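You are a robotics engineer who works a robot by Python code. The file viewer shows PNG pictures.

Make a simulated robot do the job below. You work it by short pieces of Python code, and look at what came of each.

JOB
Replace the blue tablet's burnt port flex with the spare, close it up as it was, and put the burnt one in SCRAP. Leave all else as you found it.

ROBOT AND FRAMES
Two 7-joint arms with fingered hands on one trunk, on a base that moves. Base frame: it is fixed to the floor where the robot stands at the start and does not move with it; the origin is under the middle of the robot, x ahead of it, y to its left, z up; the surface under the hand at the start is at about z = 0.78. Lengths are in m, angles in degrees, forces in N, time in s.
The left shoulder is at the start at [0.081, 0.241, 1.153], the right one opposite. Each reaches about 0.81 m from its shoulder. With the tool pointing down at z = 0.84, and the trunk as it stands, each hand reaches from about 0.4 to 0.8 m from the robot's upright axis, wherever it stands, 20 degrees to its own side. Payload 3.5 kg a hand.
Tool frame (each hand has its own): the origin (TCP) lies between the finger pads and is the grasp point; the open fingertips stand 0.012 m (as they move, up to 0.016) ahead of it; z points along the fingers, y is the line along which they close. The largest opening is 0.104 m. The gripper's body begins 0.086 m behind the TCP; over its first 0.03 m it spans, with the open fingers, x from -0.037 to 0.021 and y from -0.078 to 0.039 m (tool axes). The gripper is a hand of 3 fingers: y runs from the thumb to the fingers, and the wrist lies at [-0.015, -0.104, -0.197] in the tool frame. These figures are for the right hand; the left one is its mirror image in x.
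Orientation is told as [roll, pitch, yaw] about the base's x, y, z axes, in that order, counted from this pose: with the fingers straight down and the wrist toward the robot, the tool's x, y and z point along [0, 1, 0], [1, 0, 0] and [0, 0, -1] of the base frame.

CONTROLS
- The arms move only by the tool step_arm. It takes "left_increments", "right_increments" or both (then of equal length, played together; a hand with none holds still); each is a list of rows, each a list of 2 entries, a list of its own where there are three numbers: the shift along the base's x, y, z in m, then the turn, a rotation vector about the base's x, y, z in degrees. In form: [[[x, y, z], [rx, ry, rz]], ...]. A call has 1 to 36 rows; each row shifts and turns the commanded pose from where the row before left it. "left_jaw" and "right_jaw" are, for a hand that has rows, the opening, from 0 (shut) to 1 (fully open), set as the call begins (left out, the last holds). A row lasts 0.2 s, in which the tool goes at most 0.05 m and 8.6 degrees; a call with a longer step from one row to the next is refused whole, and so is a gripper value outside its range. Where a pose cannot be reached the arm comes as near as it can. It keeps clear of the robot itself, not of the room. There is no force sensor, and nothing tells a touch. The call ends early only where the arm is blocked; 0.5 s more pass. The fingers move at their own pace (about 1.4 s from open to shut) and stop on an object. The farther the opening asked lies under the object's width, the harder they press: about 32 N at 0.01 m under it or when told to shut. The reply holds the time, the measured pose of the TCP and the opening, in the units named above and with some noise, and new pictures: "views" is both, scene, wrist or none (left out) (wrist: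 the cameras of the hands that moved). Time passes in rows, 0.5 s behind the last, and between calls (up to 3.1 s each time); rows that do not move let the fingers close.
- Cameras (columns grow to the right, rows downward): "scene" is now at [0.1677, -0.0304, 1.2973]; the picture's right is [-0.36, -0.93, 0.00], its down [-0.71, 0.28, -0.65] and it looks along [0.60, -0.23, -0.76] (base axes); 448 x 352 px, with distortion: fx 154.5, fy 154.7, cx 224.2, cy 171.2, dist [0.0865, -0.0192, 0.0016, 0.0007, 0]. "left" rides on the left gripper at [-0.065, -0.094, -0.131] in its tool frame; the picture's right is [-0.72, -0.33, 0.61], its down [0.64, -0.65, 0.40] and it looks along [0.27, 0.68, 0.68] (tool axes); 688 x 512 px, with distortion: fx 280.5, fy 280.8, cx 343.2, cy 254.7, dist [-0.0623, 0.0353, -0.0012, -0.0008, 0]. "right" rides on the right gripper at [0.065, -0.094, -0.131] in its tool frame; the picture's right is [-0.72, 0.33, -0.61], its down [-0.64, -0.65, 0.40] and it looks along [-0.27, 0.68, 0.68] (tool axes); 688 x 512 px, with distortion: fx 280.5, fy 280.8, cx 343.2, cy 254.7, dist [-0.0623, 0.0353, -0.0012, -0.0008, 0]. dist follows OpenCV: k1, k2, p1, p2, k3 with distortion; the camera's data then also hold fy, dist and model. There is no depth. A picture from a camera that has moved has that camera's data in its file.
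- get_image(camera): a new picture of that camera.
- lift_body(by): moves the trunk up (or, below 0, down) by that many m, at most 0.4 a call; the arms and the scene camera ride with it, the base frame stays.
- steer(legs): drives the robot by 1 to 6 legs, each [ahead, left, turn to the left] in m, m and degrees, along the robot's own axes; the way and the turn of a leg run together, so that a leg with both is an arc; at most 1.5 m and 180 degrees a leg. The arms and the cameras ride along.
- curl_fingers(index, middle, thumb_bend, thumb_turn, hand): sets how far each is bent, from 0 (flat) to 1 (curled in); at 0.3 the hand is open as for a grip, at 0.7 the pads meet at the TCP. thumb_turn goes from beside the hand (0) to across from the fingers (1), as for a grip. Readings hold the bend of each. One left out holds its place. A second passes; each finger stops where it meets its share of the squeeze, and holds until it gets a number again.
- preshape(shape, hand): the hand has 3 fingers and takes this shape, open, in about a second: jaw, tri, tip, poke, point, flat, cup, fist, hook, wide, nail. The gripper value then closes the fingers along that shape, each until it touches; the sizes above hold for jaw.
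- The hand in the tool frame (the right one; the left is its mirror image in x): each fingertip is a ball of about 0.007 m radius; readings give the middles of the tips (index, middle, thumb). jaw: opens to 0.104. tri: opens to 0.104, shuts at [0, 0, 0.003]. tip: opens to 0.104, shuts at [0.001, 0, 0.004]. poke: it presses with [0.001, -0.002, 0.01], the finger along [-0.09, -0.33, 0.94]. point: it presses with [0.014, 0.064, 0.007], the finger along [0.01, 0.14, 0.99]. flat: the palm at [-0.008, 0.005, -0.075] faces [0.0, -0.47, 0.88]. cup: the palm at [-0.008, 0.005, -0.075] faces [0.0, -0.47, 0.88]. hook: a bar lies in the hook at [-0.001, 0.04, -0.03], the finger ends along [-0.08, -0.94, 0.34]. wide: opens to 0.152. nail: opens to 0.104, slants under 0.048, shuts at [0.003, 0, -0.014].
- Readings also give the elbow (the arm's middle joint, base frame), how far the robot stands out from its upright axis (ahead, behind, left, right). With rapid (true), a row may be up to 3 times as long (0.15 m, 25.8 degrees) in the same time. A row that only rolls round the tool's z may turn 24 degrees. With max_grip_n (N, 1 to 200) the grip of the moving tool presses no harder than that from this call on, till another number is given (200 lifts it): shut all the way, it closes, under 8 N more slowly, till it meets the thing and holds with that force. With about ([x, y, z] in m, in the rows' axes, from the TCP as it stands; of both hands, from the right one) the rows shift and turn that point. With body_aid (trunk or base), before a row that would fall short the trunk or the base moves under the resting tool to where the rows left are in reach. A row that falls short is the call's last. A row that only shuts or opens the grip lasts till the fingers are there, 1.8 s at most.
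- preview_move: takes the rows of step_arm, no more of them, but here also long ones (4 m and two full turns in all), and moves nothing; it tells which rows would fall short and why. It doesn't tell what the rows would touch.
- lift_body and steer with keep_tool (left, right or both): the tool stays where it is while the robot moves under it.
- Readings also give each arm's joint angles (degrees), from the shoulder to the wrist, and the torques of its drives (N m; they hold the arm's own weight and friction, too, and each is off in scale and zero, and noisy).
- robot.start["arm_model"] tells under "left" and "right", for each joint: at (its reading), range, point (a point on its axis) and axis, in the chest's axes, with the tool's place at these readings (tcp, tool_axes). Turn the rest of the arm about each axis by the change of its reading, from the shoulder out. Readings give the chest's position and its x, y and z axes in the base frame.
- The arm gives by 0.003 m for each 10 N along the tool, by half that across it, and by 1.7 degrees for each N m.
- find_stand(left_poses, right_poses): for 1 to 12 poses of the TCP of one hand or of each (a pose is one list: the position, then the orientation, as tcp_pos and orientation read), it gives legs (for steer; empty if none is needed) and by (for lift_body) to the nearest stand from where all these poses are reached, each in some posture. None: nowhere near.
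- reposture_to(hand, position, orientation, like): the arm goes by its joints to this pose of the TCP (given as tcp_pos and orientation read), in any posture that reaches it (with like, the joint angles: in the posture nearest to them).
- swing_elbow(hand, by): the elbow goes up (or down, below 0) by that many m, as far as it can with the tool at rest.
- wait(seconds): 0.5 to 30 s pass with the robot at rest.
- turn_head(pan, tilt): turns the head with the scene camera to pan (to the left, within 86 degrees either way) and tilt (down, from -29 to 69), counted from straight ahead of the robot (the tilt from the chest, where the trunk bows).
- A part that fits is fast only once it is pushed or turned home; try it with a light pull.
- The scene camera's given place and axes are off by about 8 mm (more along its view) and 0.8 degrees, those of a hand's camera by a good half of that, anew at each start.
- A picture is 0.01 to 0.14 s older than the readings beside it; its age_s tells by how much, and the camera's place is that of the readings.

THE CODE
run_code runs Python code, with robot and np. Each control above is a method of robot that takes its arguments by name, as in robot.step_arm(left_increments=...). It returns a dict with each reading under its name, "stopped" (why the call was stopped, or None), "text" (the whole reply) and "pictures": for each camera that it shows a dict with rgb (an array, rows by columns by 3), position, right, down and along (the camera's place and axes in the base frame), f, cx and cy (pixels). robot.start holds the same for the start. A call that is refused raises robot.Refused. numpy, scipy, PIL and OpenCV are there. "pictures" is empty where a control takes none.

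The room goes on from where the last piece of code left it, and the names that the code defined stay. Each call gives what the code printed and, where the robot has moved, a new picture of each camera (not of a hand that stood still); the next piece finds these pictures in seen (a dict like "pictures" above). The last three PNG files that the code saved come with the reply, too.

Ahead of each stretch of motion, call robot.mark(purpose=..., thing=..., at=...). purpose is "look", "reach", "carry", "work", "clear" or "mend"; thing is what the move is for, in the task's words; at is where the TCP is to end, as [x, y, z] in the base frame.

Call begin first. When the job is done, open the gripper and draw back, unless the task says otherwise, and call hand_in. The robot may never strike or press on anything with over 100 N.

Request:
begin()

```text
The code runs in /workdir/runs/start0.
time: 0.0
left_tcp_pos: [0.5001, 0.0673, 1.1101]
left_orientation: [0.0, 0.0, -0.1]
left_gripper_width: 0.1036
left_shape: jaw
left_bend: [0.3, 0.3, 0.3, 0.97]
left_fingertips: [[-0.0063, 0.0582, 0.0027], [0.0111, 0.0593, 0.0041], [0.0, -0.0594, 0.0018]]
left_joint angles: [98.2, 19.7, -57.2, 109.0, 58.4, -115.2, 71.3]
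left_joint torques: [12.31, 0.12, 5.25, -0.72, -0.45, 0.23, 0.07]
left_elbow: [0.3751, 0.3186, 1.1605]
right_tcp_pos: [0.4383, -0.3424, 0.9482]
right_orientation: [0.0, 0.0, 0.0]
right_gripper_width: 0.1038
right_shape: jaw
right_bend: [0.3, 0.3, 0.3, 0.97]
right_fingertips: [[0.0061, 0.0581, 0.003], [-0.0105, 0.0594, 0.0037], [-0.0004, -0.0587, 0.002]]
right_joint angles: [23.1, 42.9, 9.6, 134.4, 44.9, -105.1, 23.7]
right_joint torques: [6.56, 7.71, 3.27, 1.9, -0.19, 0.49, 0.06]
right_elbow: [0.1619, -0.4465, 0.9467]
trunk travel left (down, up): [-0.25, 0.504]
robot x, y, heading: [0.0011, 0.0024, 0.1]
stands out: [0.576, 0.24, 0.387, 0.525]
chest position: [0.0611, -0.0002, 1.1562]
chest axes: [[0.9853, 0.0, -0.1709], [0.0, 1.0, 0.0], [0.1709, 0.0, 0.9853]]
head pan, tilt: [-21.2, 49.7]
at 0 s; pictures: scene, right, left
```

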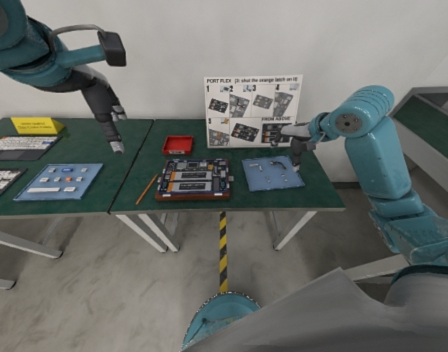

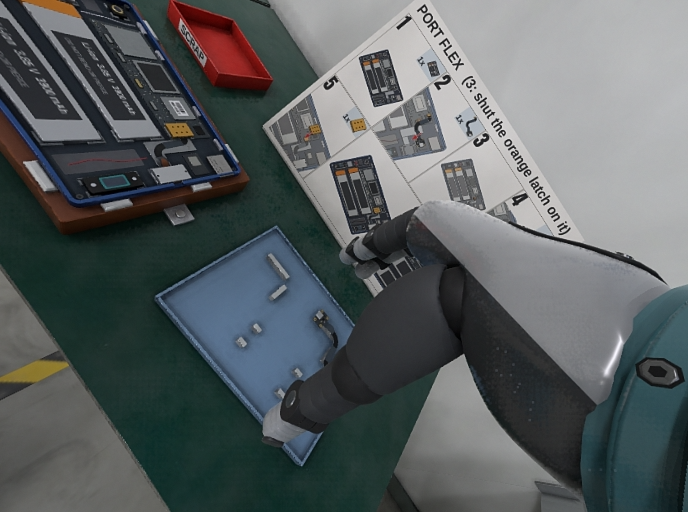

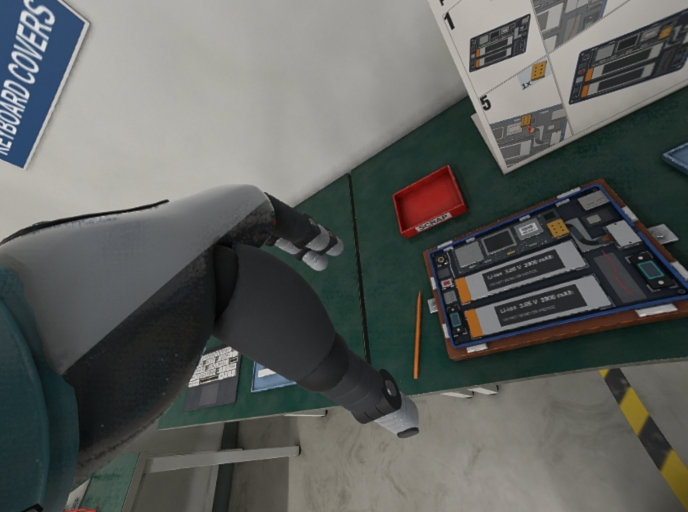

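```python
import cv2, os
from PIL import Image
print(robot.start.keys())
P=robot.start['pictures']
for k,v in P.items():
    print(k,{a:(b if a!='rgb' else b.shape) for a,b in v.items()})
def crop(pic,x0,y0,x1,y1,s,name):
    im=pic['rgb'] if isinstance(pic,dict) else pic
    c=im[y0:y1,x0:x1]
    c=cv2.resize(c,None,fx=s,fy=s,interpolation=cv2.INTER_CUBIC)
    Image.fromarray(c).save(name)
crop(P['scene'],130,60,330,220,6,'a.png')
crop(P['right'],250,0,590,300,4,'b.png')
crop(P['right'],0,0,300,260,4,'c.png')
print(robot.start['arm_model'])
print(os.listdir('.'))
```

```text
dict_keys(['stopped', 'text', 'time', 'left_tcp_pos', 'left_orientation', 'left_gripper_width', 'left_shape', 'left_bend', 'left_fingertips', 'left_joint angles', 'left_joint torques', 'left_elbow', 'right_tcp_pos', 'right_orientation', 'right_gripper_width', 'right_shape', 'right_bend', 'right_fingertips', 'right_joint angles', 'right_joint torques', 'right_elbow', 'trunk travel left (down, up)', 'robot x, y, heading', 'stands out', 'chest position', 'chest axes', 'head pan, tilt', 'pictures', 'arm_model'])
scene {'position': array([ 0.1677, -0.0304,  1.2973]), 'right': array([-0.3611, -0.9325,  0.    ]), 'down': array([-0.7112,  0.2754, -0.6468]), 'along': array([ 0.6032, -0.2336, -0.7626]), 'f': 154.5, 'cx': 224.2, 'cy': 171.2, 'fy': 154.7, 'dist': array([ 0.0865, -0.0192,  0.0016,  0.0007,  0.    ]), 'model': 'radial', 'age_s': 0.044, 'rgb': (352, 448, 3)}
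right {'position': array([ 0.3436, -0.2765,  1.0805]), 'right': array([ 0.3255, -0.7188,  0.6143]), 'down': array([-0.6531, -0.6407, -0.4038]), 'along': array([ 0.6838, -0.2697, -0.678 ]), 'f': 280.5, 'cx': 343.2, 'cy': 254.7, 'fy': 280.8, 'dist': array([-0.0623,  0.0353, -0.0012, -0.0008,  0.    ]), 'model': 'radial', 'age_s': 0.053, 'rgb': (512, 688, 3)}
left {'position': array([0.4067, 0.0026, 1.2429]), 'right': array([-0.3271, -0.7196, -0.6125]), 'down': array([-0.6533,  0.6405, -0.4037]), 'along': array([ 0.6828,  0.2681, -0.6797]), 'f': 280.5, 'cx': 343.2, 'cy': 254.7, 'fy': 280.8, 'dist': array([-0.0623,  0.0353, -0.0012, -0.0008,  0.    ]), 'model': 'radial', 'age_s': 0.039, 'rgb': (512, 688, 3)}
{'left': {'at': [98.23, 19.69, -57.16, 108.96, 58.35, -115.17, 71.32], 'range': [[-66.0, 170.0], [-23.0, 147.0], [-147.0, 147.0], [2.0, 144.0], [-164.0, 164.0], [-115.0, 115.0], [-172.0, 172.0]], 'point': [[0.02, 0.1735, 0.0], [0.02, 0.2405, 0.0], [0.1043, 0.271, 0.0122], [0.3069, 0.3194, 0.0572], [0.3242, 0.2448, 0.111], [0.3031, 0.0824, 0.2061], [0.3432, 0.0824, 0.1685]], 'axis': [[0.0, -1.0, 0.0], [-0.1432, 0.0, 0.9897], [-0.9318, -0.3369, -0.1348], [0.3011, -0.5106, -0.8053], [0.1112, 0.8576, -0.5022], [-0.6482, -0.3204, -0.6908], [-0.7291, -0.0005, 0.6844]], 'slides': [False, False, False, False, False, False, False], 'tcp': [0.4396, 0.0674, 0.0295], 'tool_axes': [[-0.0005, 1.0, 0.0002], [0.9854, 0.0005, 0.1704], [0.1704, 0.0003, -0.9854]]}, 'right': {'at': [23.11, 42.88, 9.62, 134.4, 44.87, -105.1, 23.71], 'range': [[-66.0, 170.0], [-23.0, 147.0], [-147.0, 147.0], [2.0, 144.0], [-164.0, 164.0], [-115.0, 115.0], [-172.0, 172.0]], 'point': [[0.02, -0.1735, 0.0], [0.02, -0.2405, 0.0], [0.046, -0.3021, -0.061], [0.1315, -0.4493, -0.1891], [0.1917, -0.4311, -0.1198], [0.2702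, -0.3575, 0.036], [0.3103, -0.3575, -0.0017]], 'axis': [[0.0, -1.0, 0.0], [-0.9197, 0.0, -0.3925], [0.2876, -0.6805, -0.674], [-0.417, -0.7225, 0.5515], [0.4147, 0.3886, 0.8228], [0.275, -0.9155, 0.2938], [0.7293, -0.0004, -0.6842]], 'slides': [False, False, False, False, False, False, False], 'tcp': [0.4068, -0.3425, -0.1406], 'tool_axes': [[0.0001, 1.0, -0.0005], [0.9853, 0.0, 0.1707], [0.1707, -0.0005, -0.9853]]}}
['now.json', '.link', '.new', 'a.png', '.mark', 'c.png', '.shown', 'printed.txt', 'pics', 'b.png']
at 0 s; pictures: a.png, b.png, c.png
```

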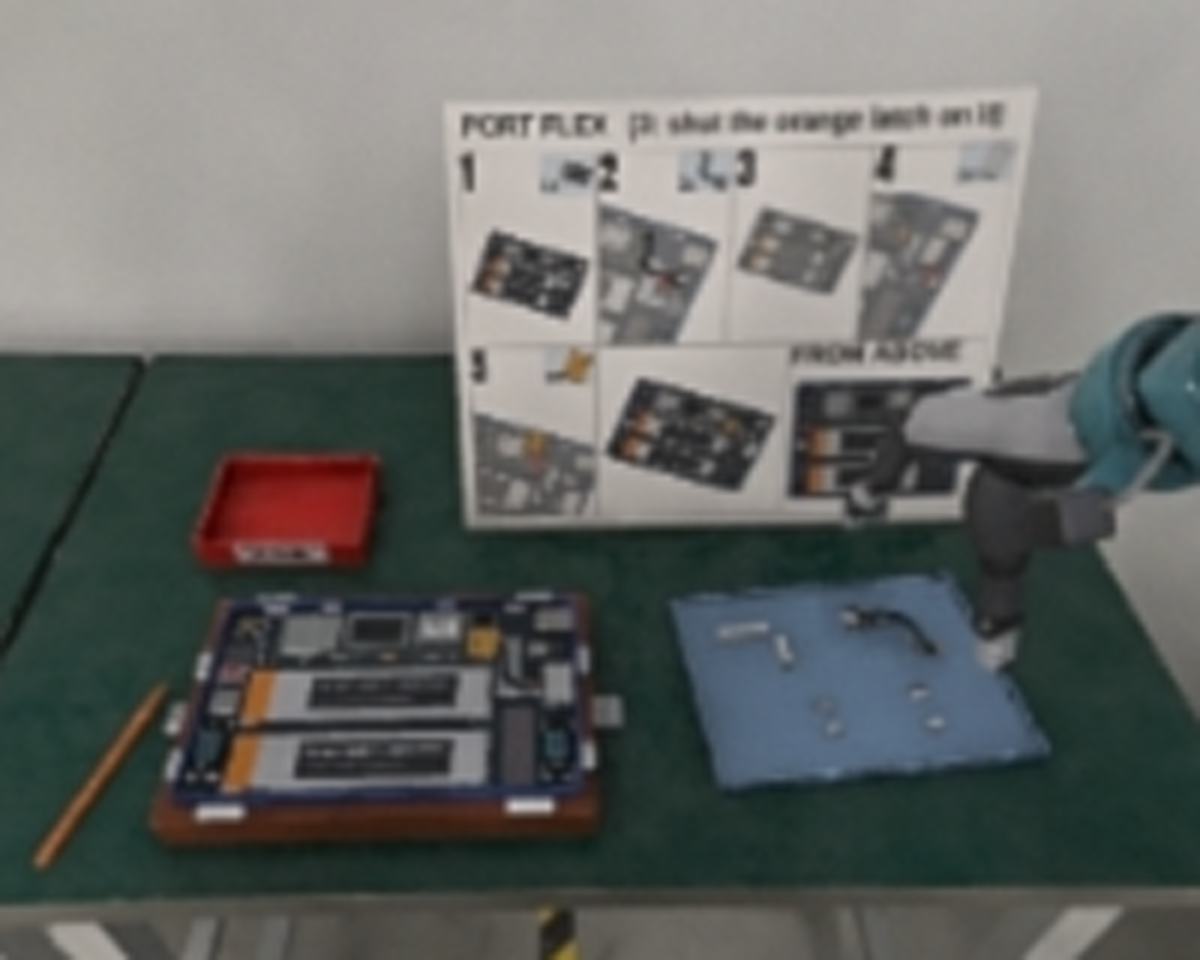

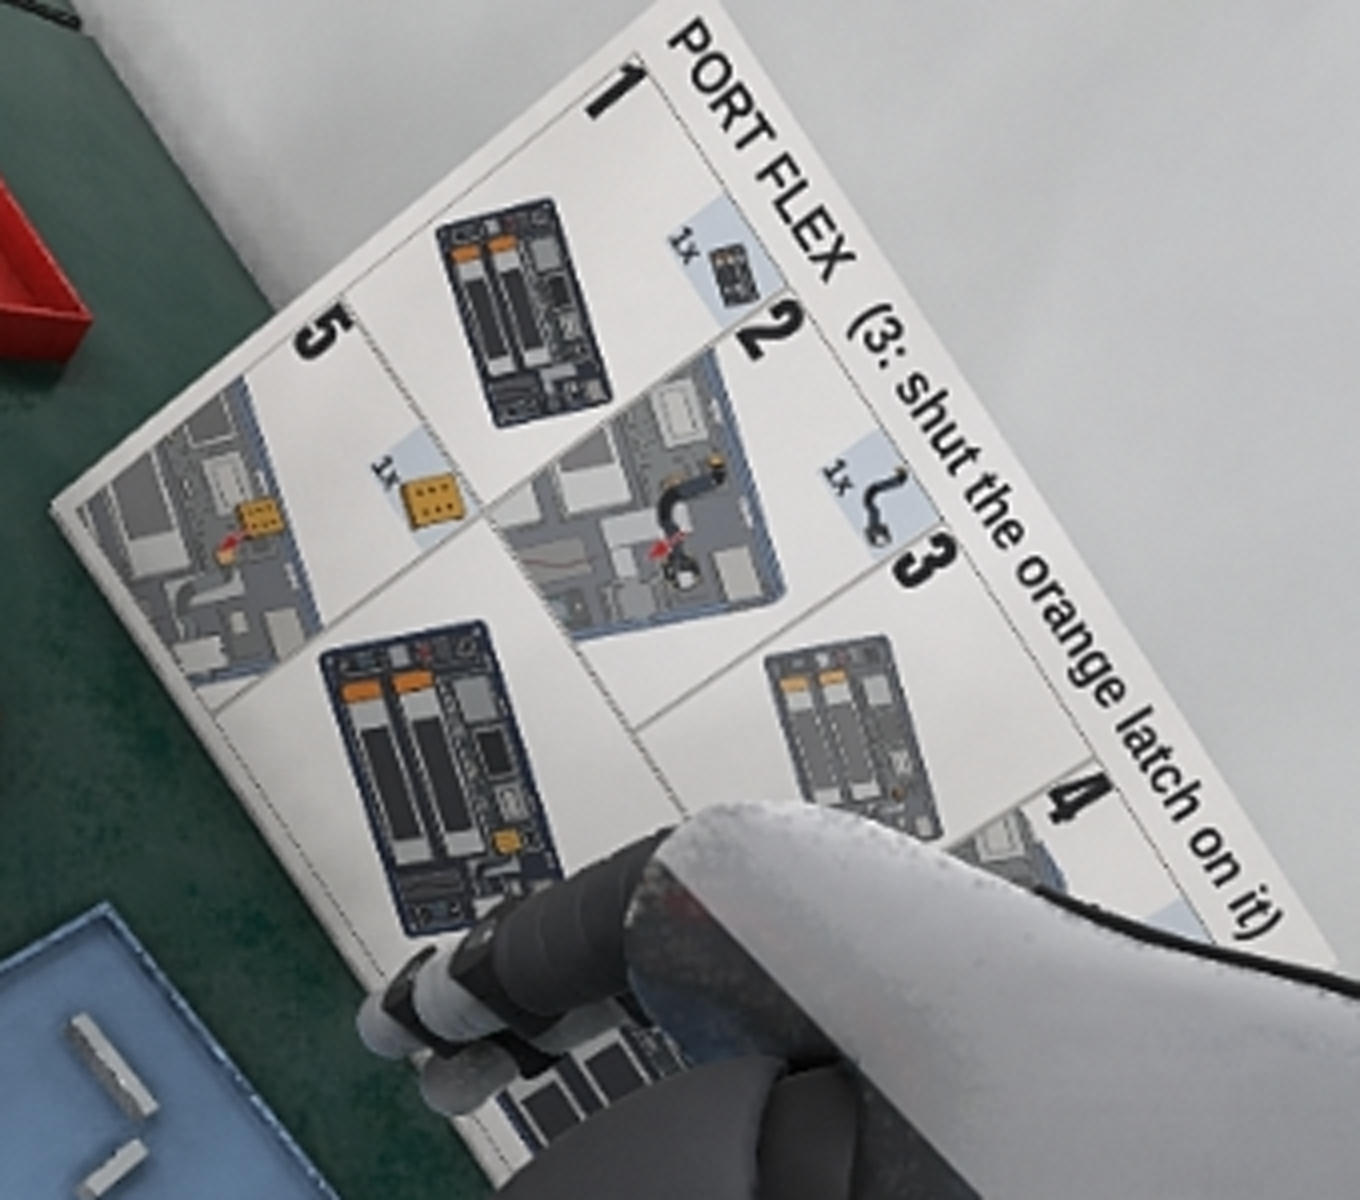

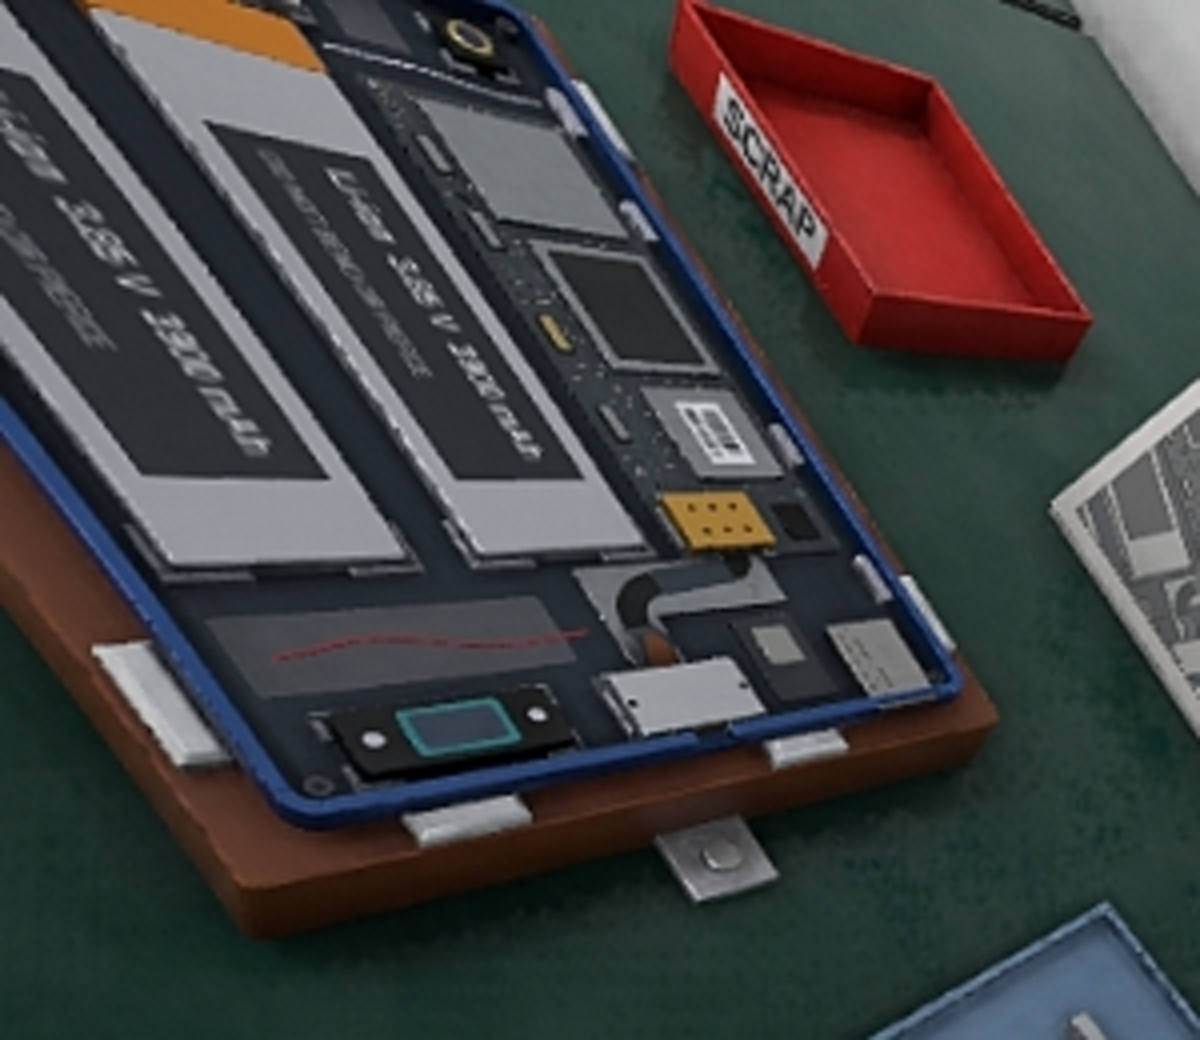

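```python
def proj(pic,X):
    X=np.atleast_2d(np.array(X,float))
    d=X-pic['position']
    z=d@pic['along']; x=d@pic['right']/z; y=d@pic['down']/z
    k1,k2,p1,p2,k3=pic['dist']
    r2=x*x+y*y
    rad=1+k1*r2+k2*r2*r2+k3*r2**3
    xd=x*rad+2*p1*x*y+p2*(r2+2*x*x); yd=y*rad+p1*(r2+2*y*y)+2*p2*x*y
    u=pic['f']*xd+pic['cx']; v=pic['fy']*yd+pic['cy']
    u=np.where(z>0,u,-1e4)
    return np.stack([u,v],-1)
def ray(pic,u,v):
    K=np.array([[pic['f'],0,pic['cx']],[0,pic['fy'],pic['cy']],[0,0,1]])
    p=cv2.undistortPointsIter(np.array([[[u,v]]],float),K,np.array(pic['dist'],float),None,None,(cv2.TERM_CRITERIA_COUNT|cv2.TERM_CRITERIA_EPS,100,1e-9))[0,0]
    d=pic['right']*p[0]+pic['down']*p[1]+pic['along']
    return d/np.linalg.norm(d)
def hit(pic,u,v,z):
    d=ray(pic,u,v); t=(z-pic['position'][2])/d[2]
    return pic['position']+t*d
def tri(obs):
    A=np.zeros((3,3));b=np.zeros(3)
    for pic,u,v in obs:
        d=ray(pic,u,v);M=np.eye(3)-np.outer(d,d);A+=M;b+=M@pic['position']
    X=np.linalg.solve(A,b)
    return X,[np.round(proj(p,X)[0]-[u,v],1) for p,u,v in obs]
def ortho(pic,x0,x1,y0,y1,z,res,name=None,grid=0.01,lab=True):
    # image up = +x, image left = +y
    H=int(round((x1-x0)/res));W=int(round((y1-y0)/res))
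    xs=x1-(np.arange(H)+.5)*res; ys=y1-(np.arange(W)+.5)*res
    XX,YY=np.meshgrid(xs,ys,indexing='ij')
    uv=proj(pic,np.stack([XX.ravel(),YY.ravel(),np.full(XX.size,z)],-1)).reshape(H,W,2).astype(np.float32)
    im=cv2.remap(pic['rgb'],uv[...,0],uv[...,1],cv2.INTER_CUBIC)
    im=np.ascontiguousarray(im)
    if grid:
        for gx in np.arange(np.ceil(x0/grid)*grid,x1,grid):
            r=int((x1-gx)/res); cv2.line(im,(0,r),(12,r),(255,255,0),1)
            if lab: cv2.putText(im,'%.3f'%gx,(14,r+4),cv2.FONT_HERSHEY_SIMPLEX,0.4,(255,255,0),1)
            for gy in np.arange(np.ceil(y0/grid)*grid,y1,grid):
                c=int((y1-gy)/res); cv2.circle(im,(c,r),1,(0,255,255),-1)
        for gy in np.arange(np.ceil(y0/grid)*grid,y1,grid):
            c=int((y1-gy)/res); cv2.line(im,(c,0),(c,12),(255,255,0),1)
            if lab: cv2.putText(im,'%.3f'%gy,(c-20,24),cv2.FONT_HERSHEY_SIMPLEX,0.4,(255,255,0),1)
    if name: Image.fromarray(im).save(name)
    return im
P0=P
ortho(P['right'],0.35,0.75,-0.45,0.1,0.80,0.0004,'a.png',0.05)
ortho(P['left'],0.35,0.75,-0.45,0.1,0.80,0.0004,'b.png',0.05)
ortho(P['scene'],0.35,0.75,-0.45,0.1,0.80,0.0004,'c.png',0.05)
```

```text
at 0 s; pictures: a.png, b.png, c.png
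```

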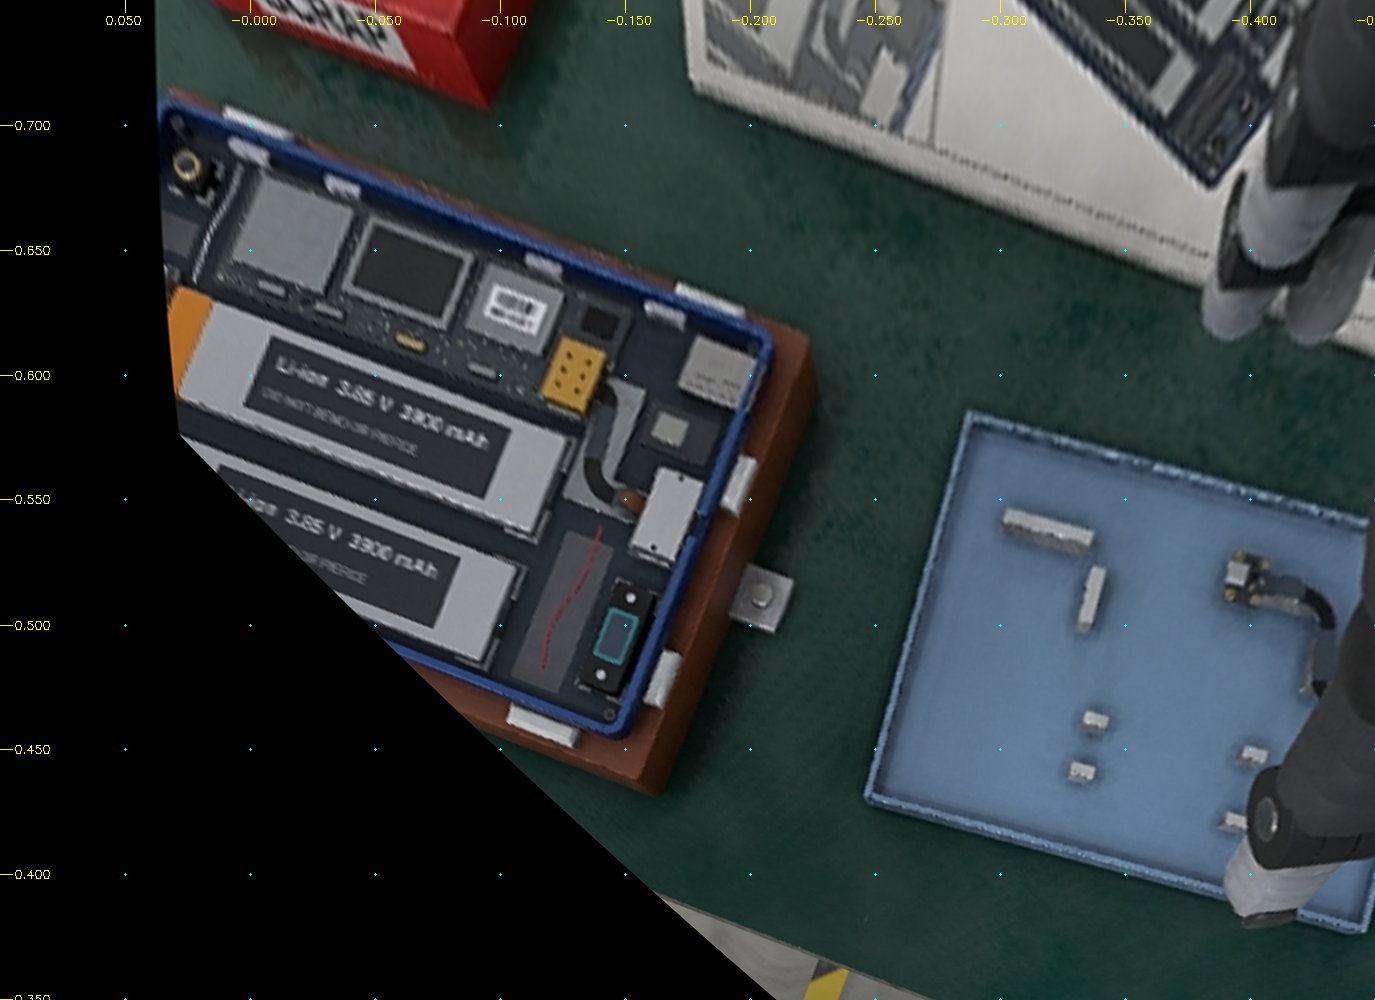

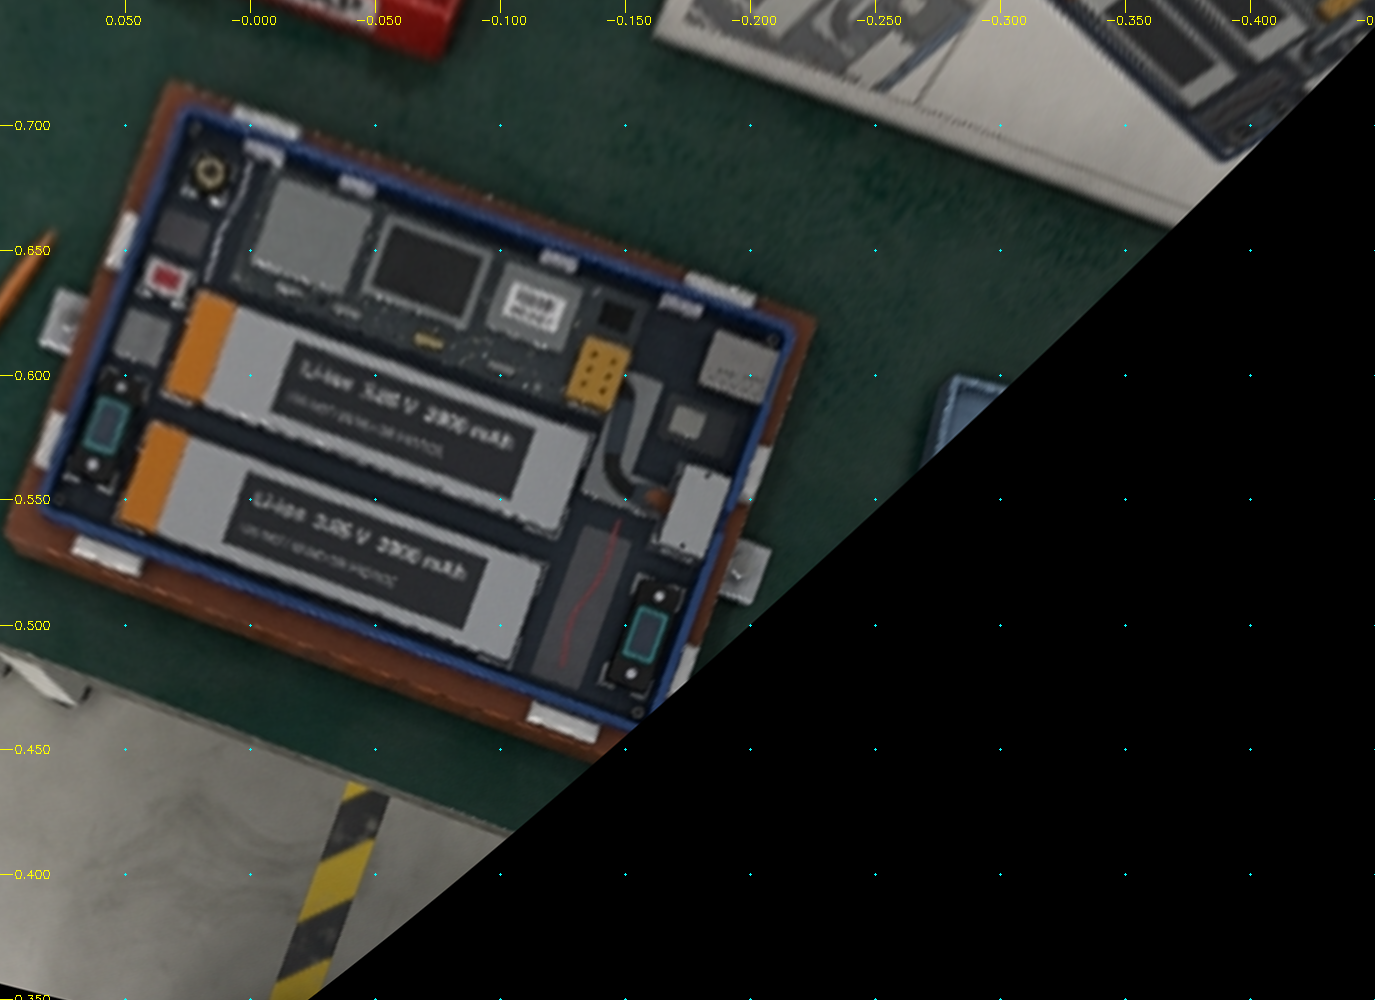

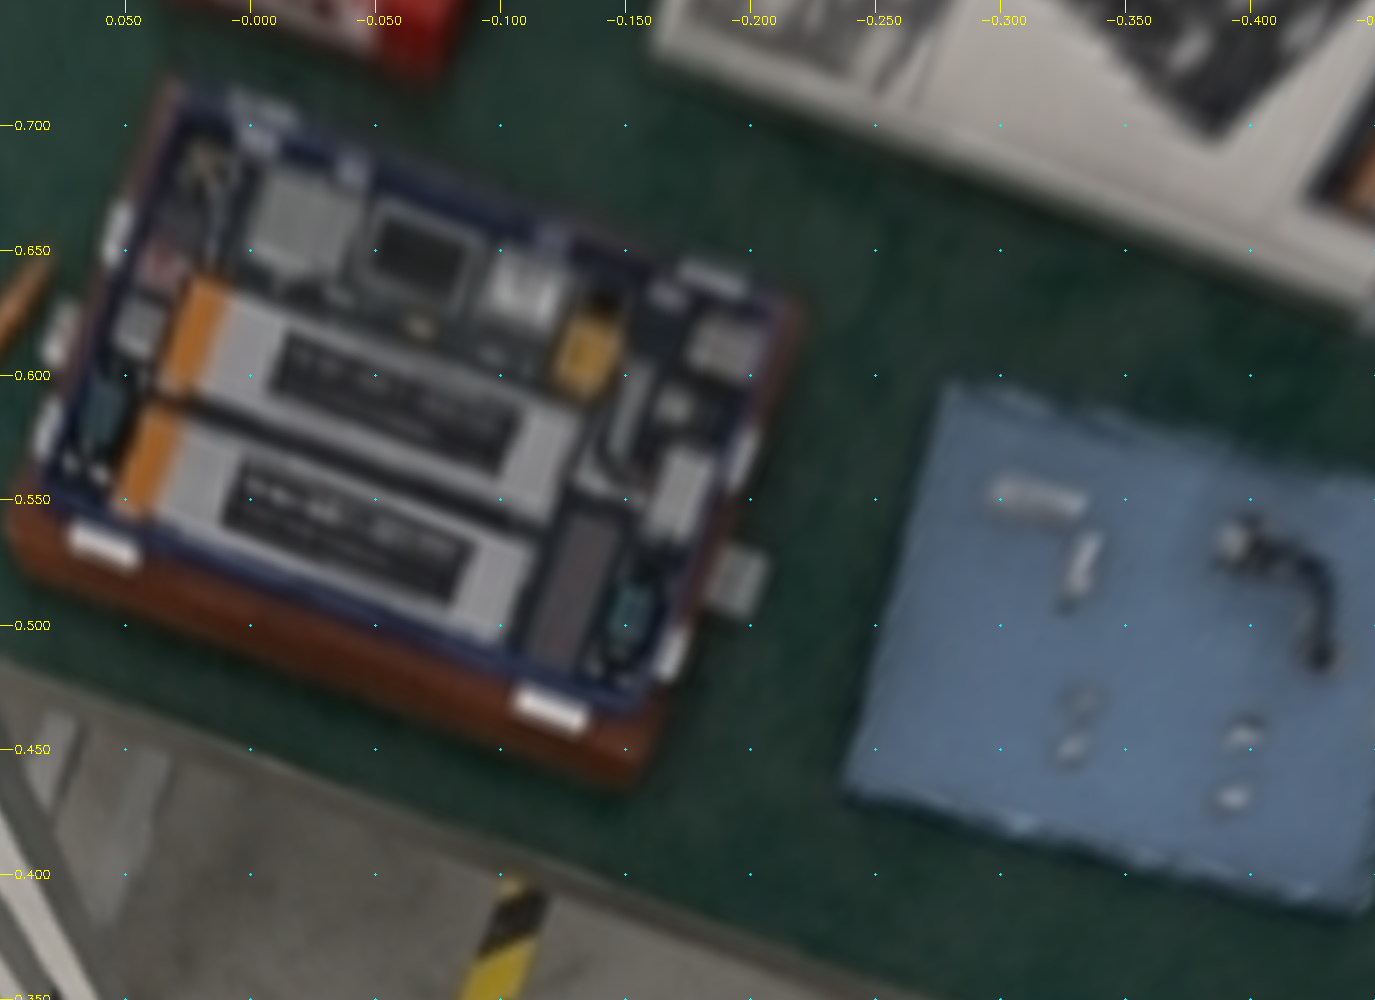

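```python
def avg(cam,n=8):
    ps=[robot.get_image(camera=cam)['pictures'][cam] for i in range(n)]
    p=dict(ps[-1]); p['rgb']=np.clip(np.mean([q['rgb'].astype(float) for q in ps],0)+.5,0,255).astype(np.uint8)
    for k in ['position','right','down','along']:
        p[k]=np.mean([q[k] for q in ps],0)
    p['spread']=np.std([q['position'] for q in ps],0)
    return p
r=robot.get_image(camera='right'); print(r['text'])
A0={c:avg(c) for c in ['scene','left','right']}
for c in A0: print(c,A0[c]['position'],A0[c]['spread'])
crop(A0['left'],420,0,688,190,5,'a.png')
crop(A0['right'],130,200,380,480,5,'b.png')
crop(A0['right'],120,100,260,230,9,'c.png')
```

```text
taken
scene [ 0.1677 -0.0304  1.2973] [0.00000000e+00 3.46944695e-18 0.00000000e+00]
left [0.4067 0.0026 1.2429] [5.55111512e-17 0.00000000e+00 0.00000000e+00]
right [ 0.3436 -0.2765  1.0805] [5.55111512e-17 0.00000000e+00 0.00000000e+00]
at 0 s; pictures: a.png, b.png, c.png
```

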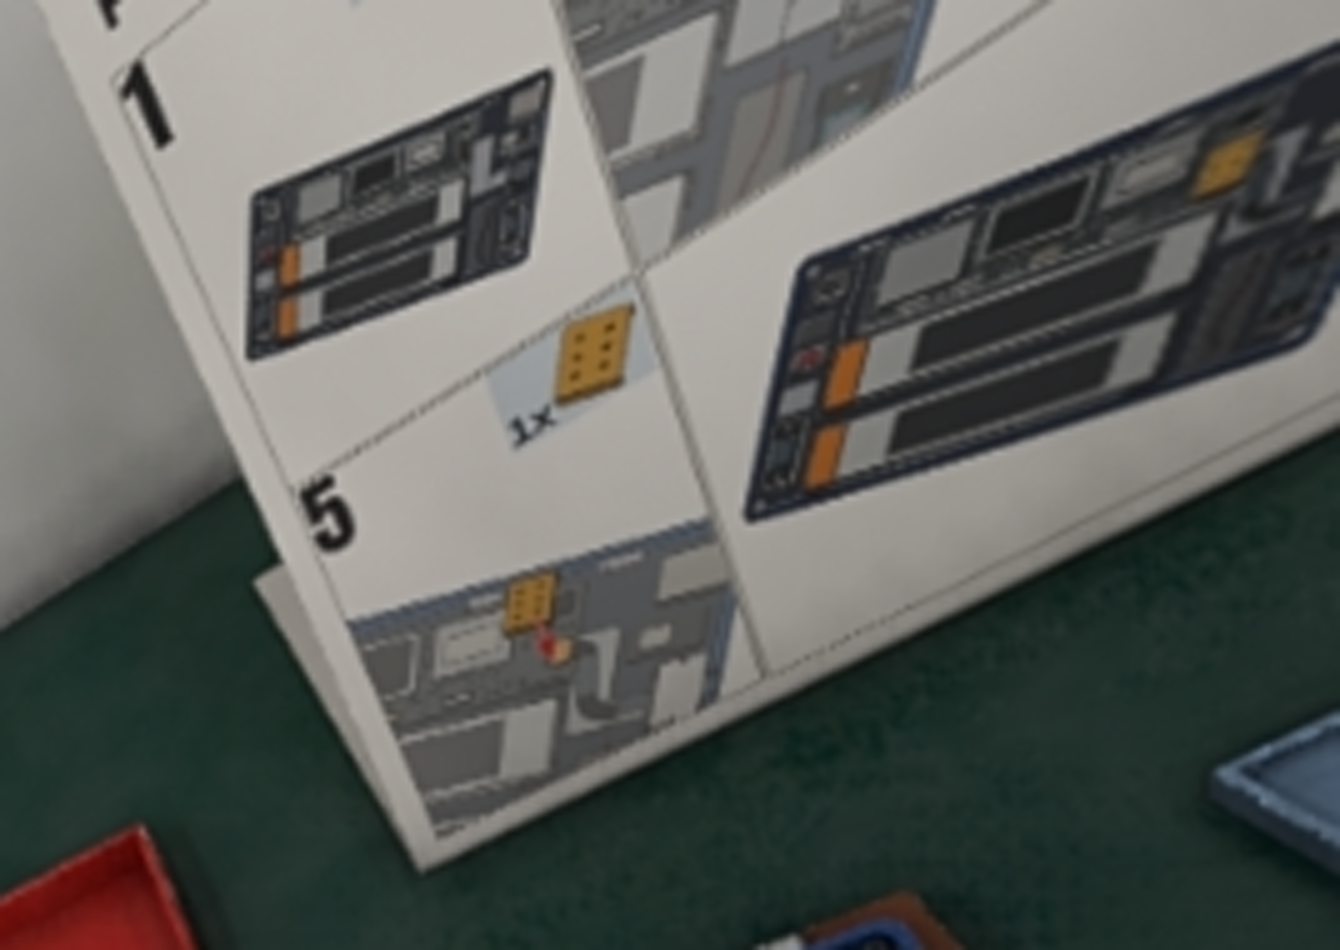

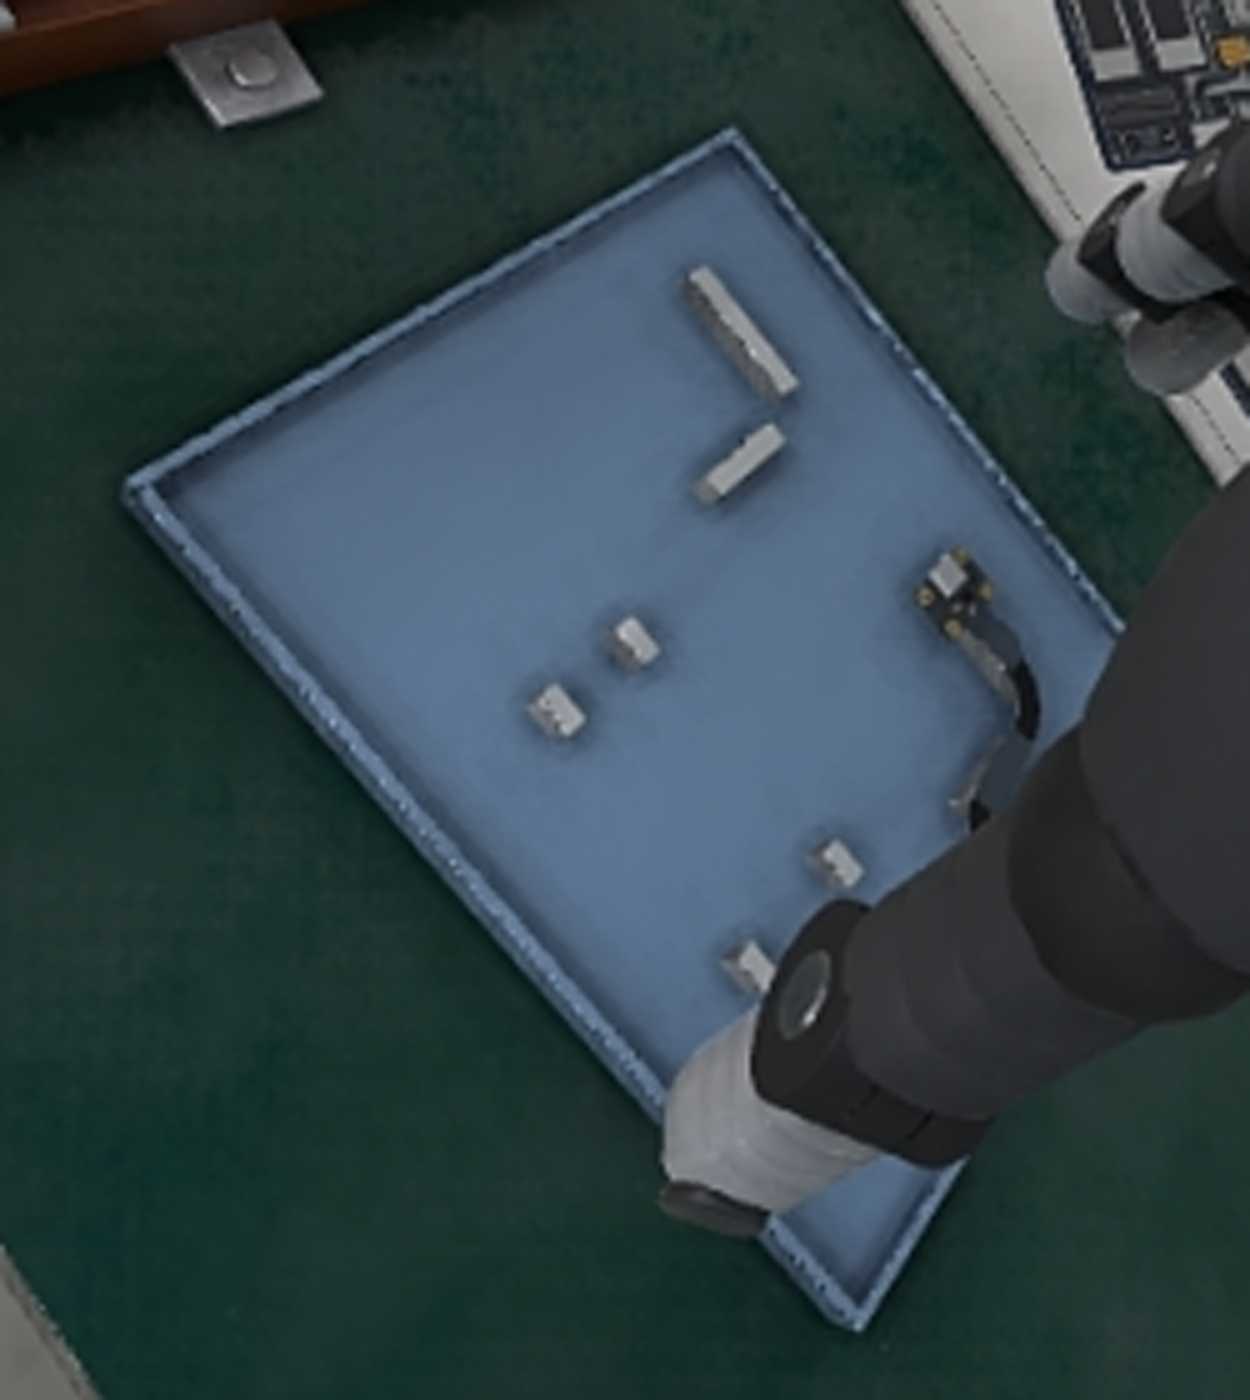

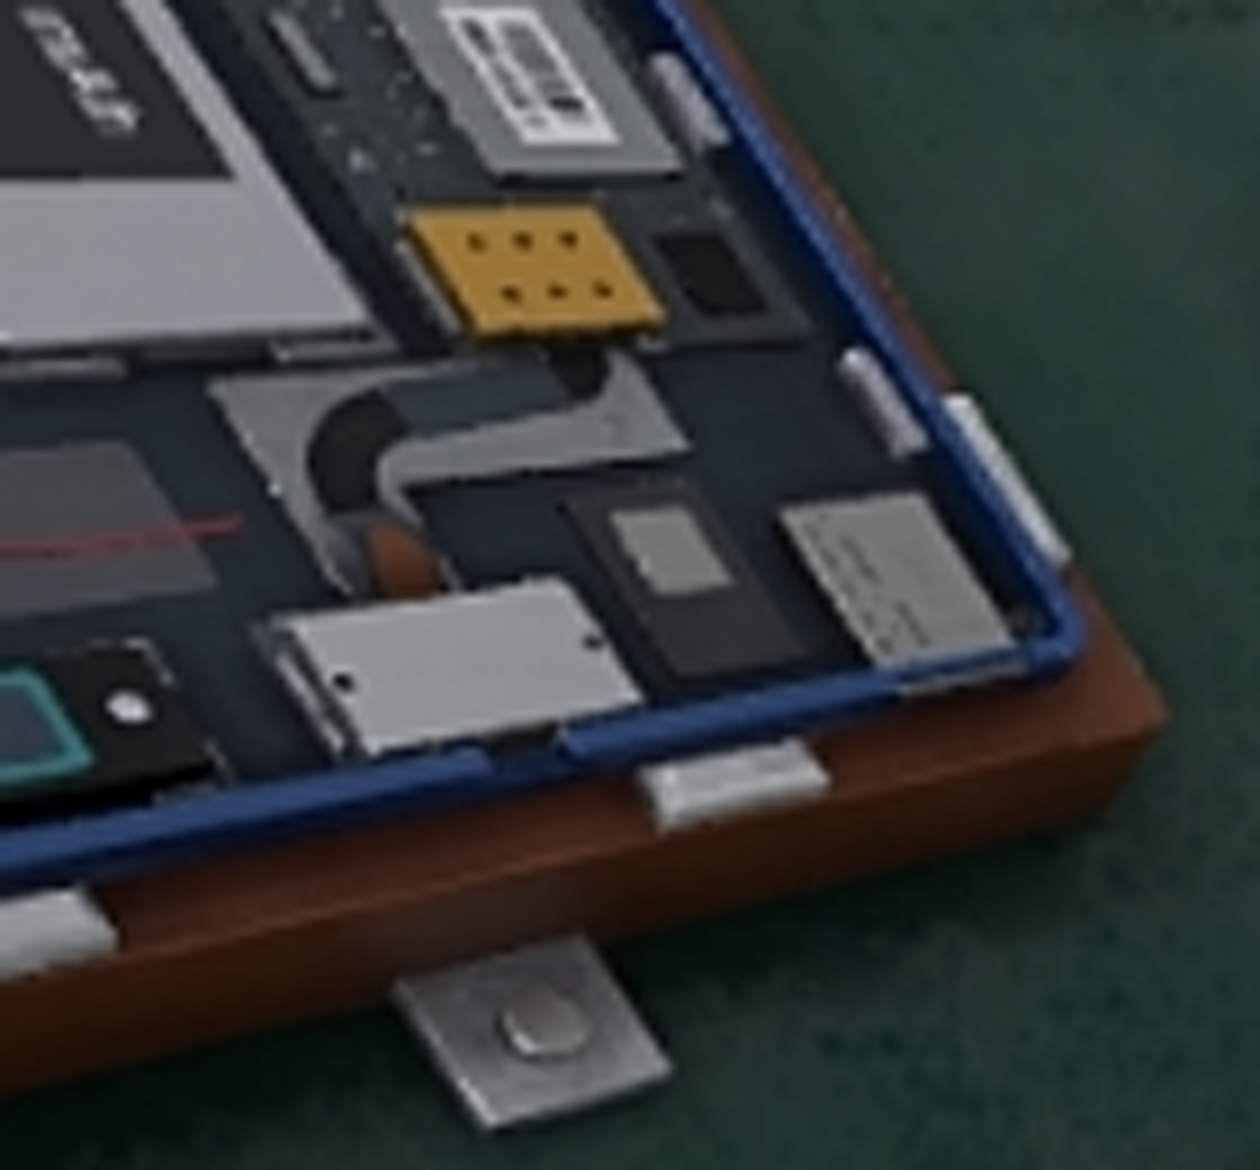

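```python
from scipy.spatial.transform import Rotation as Rot, Slerp
R0=np.array([[0,1,0],[1,0,0],[0,0,-1]],float).T
def Rof(o): return Rot.from_euler('xyz',o,degrees=True).as_matrix()@R0
def oof(R): return Rot.from_matrix(R@R0.T).as_euler('xyz',degrees=True)
cmd={h:[np.array(robot.start[h+'_tcp_pos'],float),Rof(robot.start[h+'_orientation'])] for h in ['left','right']}
def unc(u,v,x0,y0,s): return (x0+(u+.5)/s-.5,y0+(v+.5)/s-.5)
def onerow(h,p,o,frm=None):
    p0,Ra=frm or cmd[h]
    return [list(map(float,np.array(p)-p0)),list(map(float,Rot.from_matrix(Rof(o)@Ra.T).as_rotvec(degrees=True)))]
crop(A0['left'],530,175,670,305,9,'a.png')
for h,pos in [('right',[0.58,-0.15,0.81]),('right',[0.50,-0.42,0.80]),('left',[0.58,-0.15,0.81]),('left',[0.50,-0.42,0.80])]:
    for sgn in [1,-1]:
        rows=[onerow(h,pos,[0,0,0])]+[[[0,0,0],[0,0,10*sgn]]]*20
        try:
            r=robot.preview_move(**{h+'_increments':rows})
            print(h,pos,sgn,r['text'][:700],'\n')
        except Exception as e: print(e)
```

```text
right [0.58, -0.15, 0.81] 1 right hand would fall short: row 14, 15, 16, 17, 18, 19, 20, 21 (row 14: the arm is stretched; short by 0.001 m and 9.0 degrees; the last pose is in reach with the trunk moved by -0.2 m; with body_aid the robot looks for a place from which the rows are in reach)
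right fingertips at the last pose, as now bent (base frame): [[0.528, -0.176, 0.807], [0.521, -0.16, 0.806], [0.635, -0.13, 0.808]] 

right [0.58, -0.15, 0.81] -1 right hand would fall short: row 14, 15, 16, 17, 18, 19, 20, 21 (row 14: the arm is stretched; short by 0.003 m and 12.0 degrees; the last pose is in reach with the trunk moved by -0.2 m; with body_aid the robot looks for a place from which the rows are in reach)
right fingertips at the last pose, as now bent (base frame): [[0.523, -0.136, 0.807], [0.528, -0.12, 0.806], [0.635, -0.17, 0.808]] 

right [0.5, -0.42, 0.8] 1 right hand would fall short: row 19, 20, 21 (row 19: joint 7 at its end (1 is at the shoulder); short by 0.001 m and 10.0 degrees; another posture of the arm reaches the last pose; with body_aid the robot looks for a place from which the rows are in reach)
right fingertips at the last pose, as now bent (base frame): [[0.448, -0.446, 0.797], [0.441, -0.43, 0.796], [0.555, -0.4, 0.798]] 

right [0.5, -0.42, 0.8] -1 every row is in reach
right fingertips at the last pose, as now bent (base frame): [[0.443, -0.406, 0.797], [0.448, -0.39, 0.796], [0.555, -0.44, 0.798]] 

left [0.58, -0.15, 0.81] 1 left hand would fall short: row 2, 3, 4, 5, 6, 7, 8, 9, 10, 11, 12, 13, 14, 15, 16, 17, 18, 19, 20, 21 (row 2: joint 2 at its end (1 is at the shoulder); short by 0.002 m and 6.0 degrees; no clear posture reaches the last pose from here; it does with the base 0.141 m ahead and -0.141 to the left; with body_aid the robot looks for a place from which the rows are in reach)
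left fingertips at the last pose, as now bent (base frame): [[0.523, -0.164, 0.807], [0.528, -0.18, 0.806], [0.635, -0.13, 0.808]] 

left [0.58, -0.15, 0.81] -1 left hand would fall short: row 10, 11, 12, 13, 14, 15, 16, 17, 18, 19, 20, 21 (row 10: joint 2 at its end (1 is at the shoulder); short by 0.003 m and 12.0 degrees; no clear posture reaches the last pose from here; it does with the base 0.141 m ahead and -0.141 to the left and the trunk moved by -0.15; with body_aid the robot looks for a place from which the rows are in reach)
left fingertips at the last pose, as now bent (base frame): [[0.527, -0.125, 0.807], [0.52, -0.14, 0.806], [0.635, -0.17, 0.808]] 

left [0.5, -0.42, 0.8] 1 left hand would fall short: row 1, 2, 3, 4, 5, 6, 7, 8, 9, 10, 11, 12, 13, 14, 15, 16, 17, 18, 19, 20, 21 (row 1: joint 2 at its end (1 is at the shoulder); short by 0.265 m and 0.0 degrees; no clear posture reaches the last pose from here; it does with the base 0.212 m ahead and -0.212 to the left and the trunk moved by -0.15; with body_aid the robot looks for a place from which the rows are in reach)
left fingertips at the last pose, as now bent (base frame): [[0.443, -0.434, 0.797], [0.448, -0.45, 0.796], [0.555, -0.4, 0.798]] 

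left [0.5, -0.42, 0.8] -1 left hand would fall short: row 1, 2, 3, 4, 5, 6, 7, 8, 9, 10, 11, 12, 13, 14, 15, 16, 17, 18, 19, 20, 21 (row 1: joint 2 at its end (1 is at the shoulder); short by 0.265 m and 0.0 degrees; no clear posture reaches the last pose from here; it does with the base 0.318 m ahead and -0.318 to the left; with body_aid the robot looks for a place from which the rows are in reach)
left fingertips at the last pose, as now bent (base frame): [[0.447, -0.395, 0.797], [0.44, -0.41, 0.796], [0.555, -0.44, 0.798]]
at 0 s; pictures: scene, a.png
```

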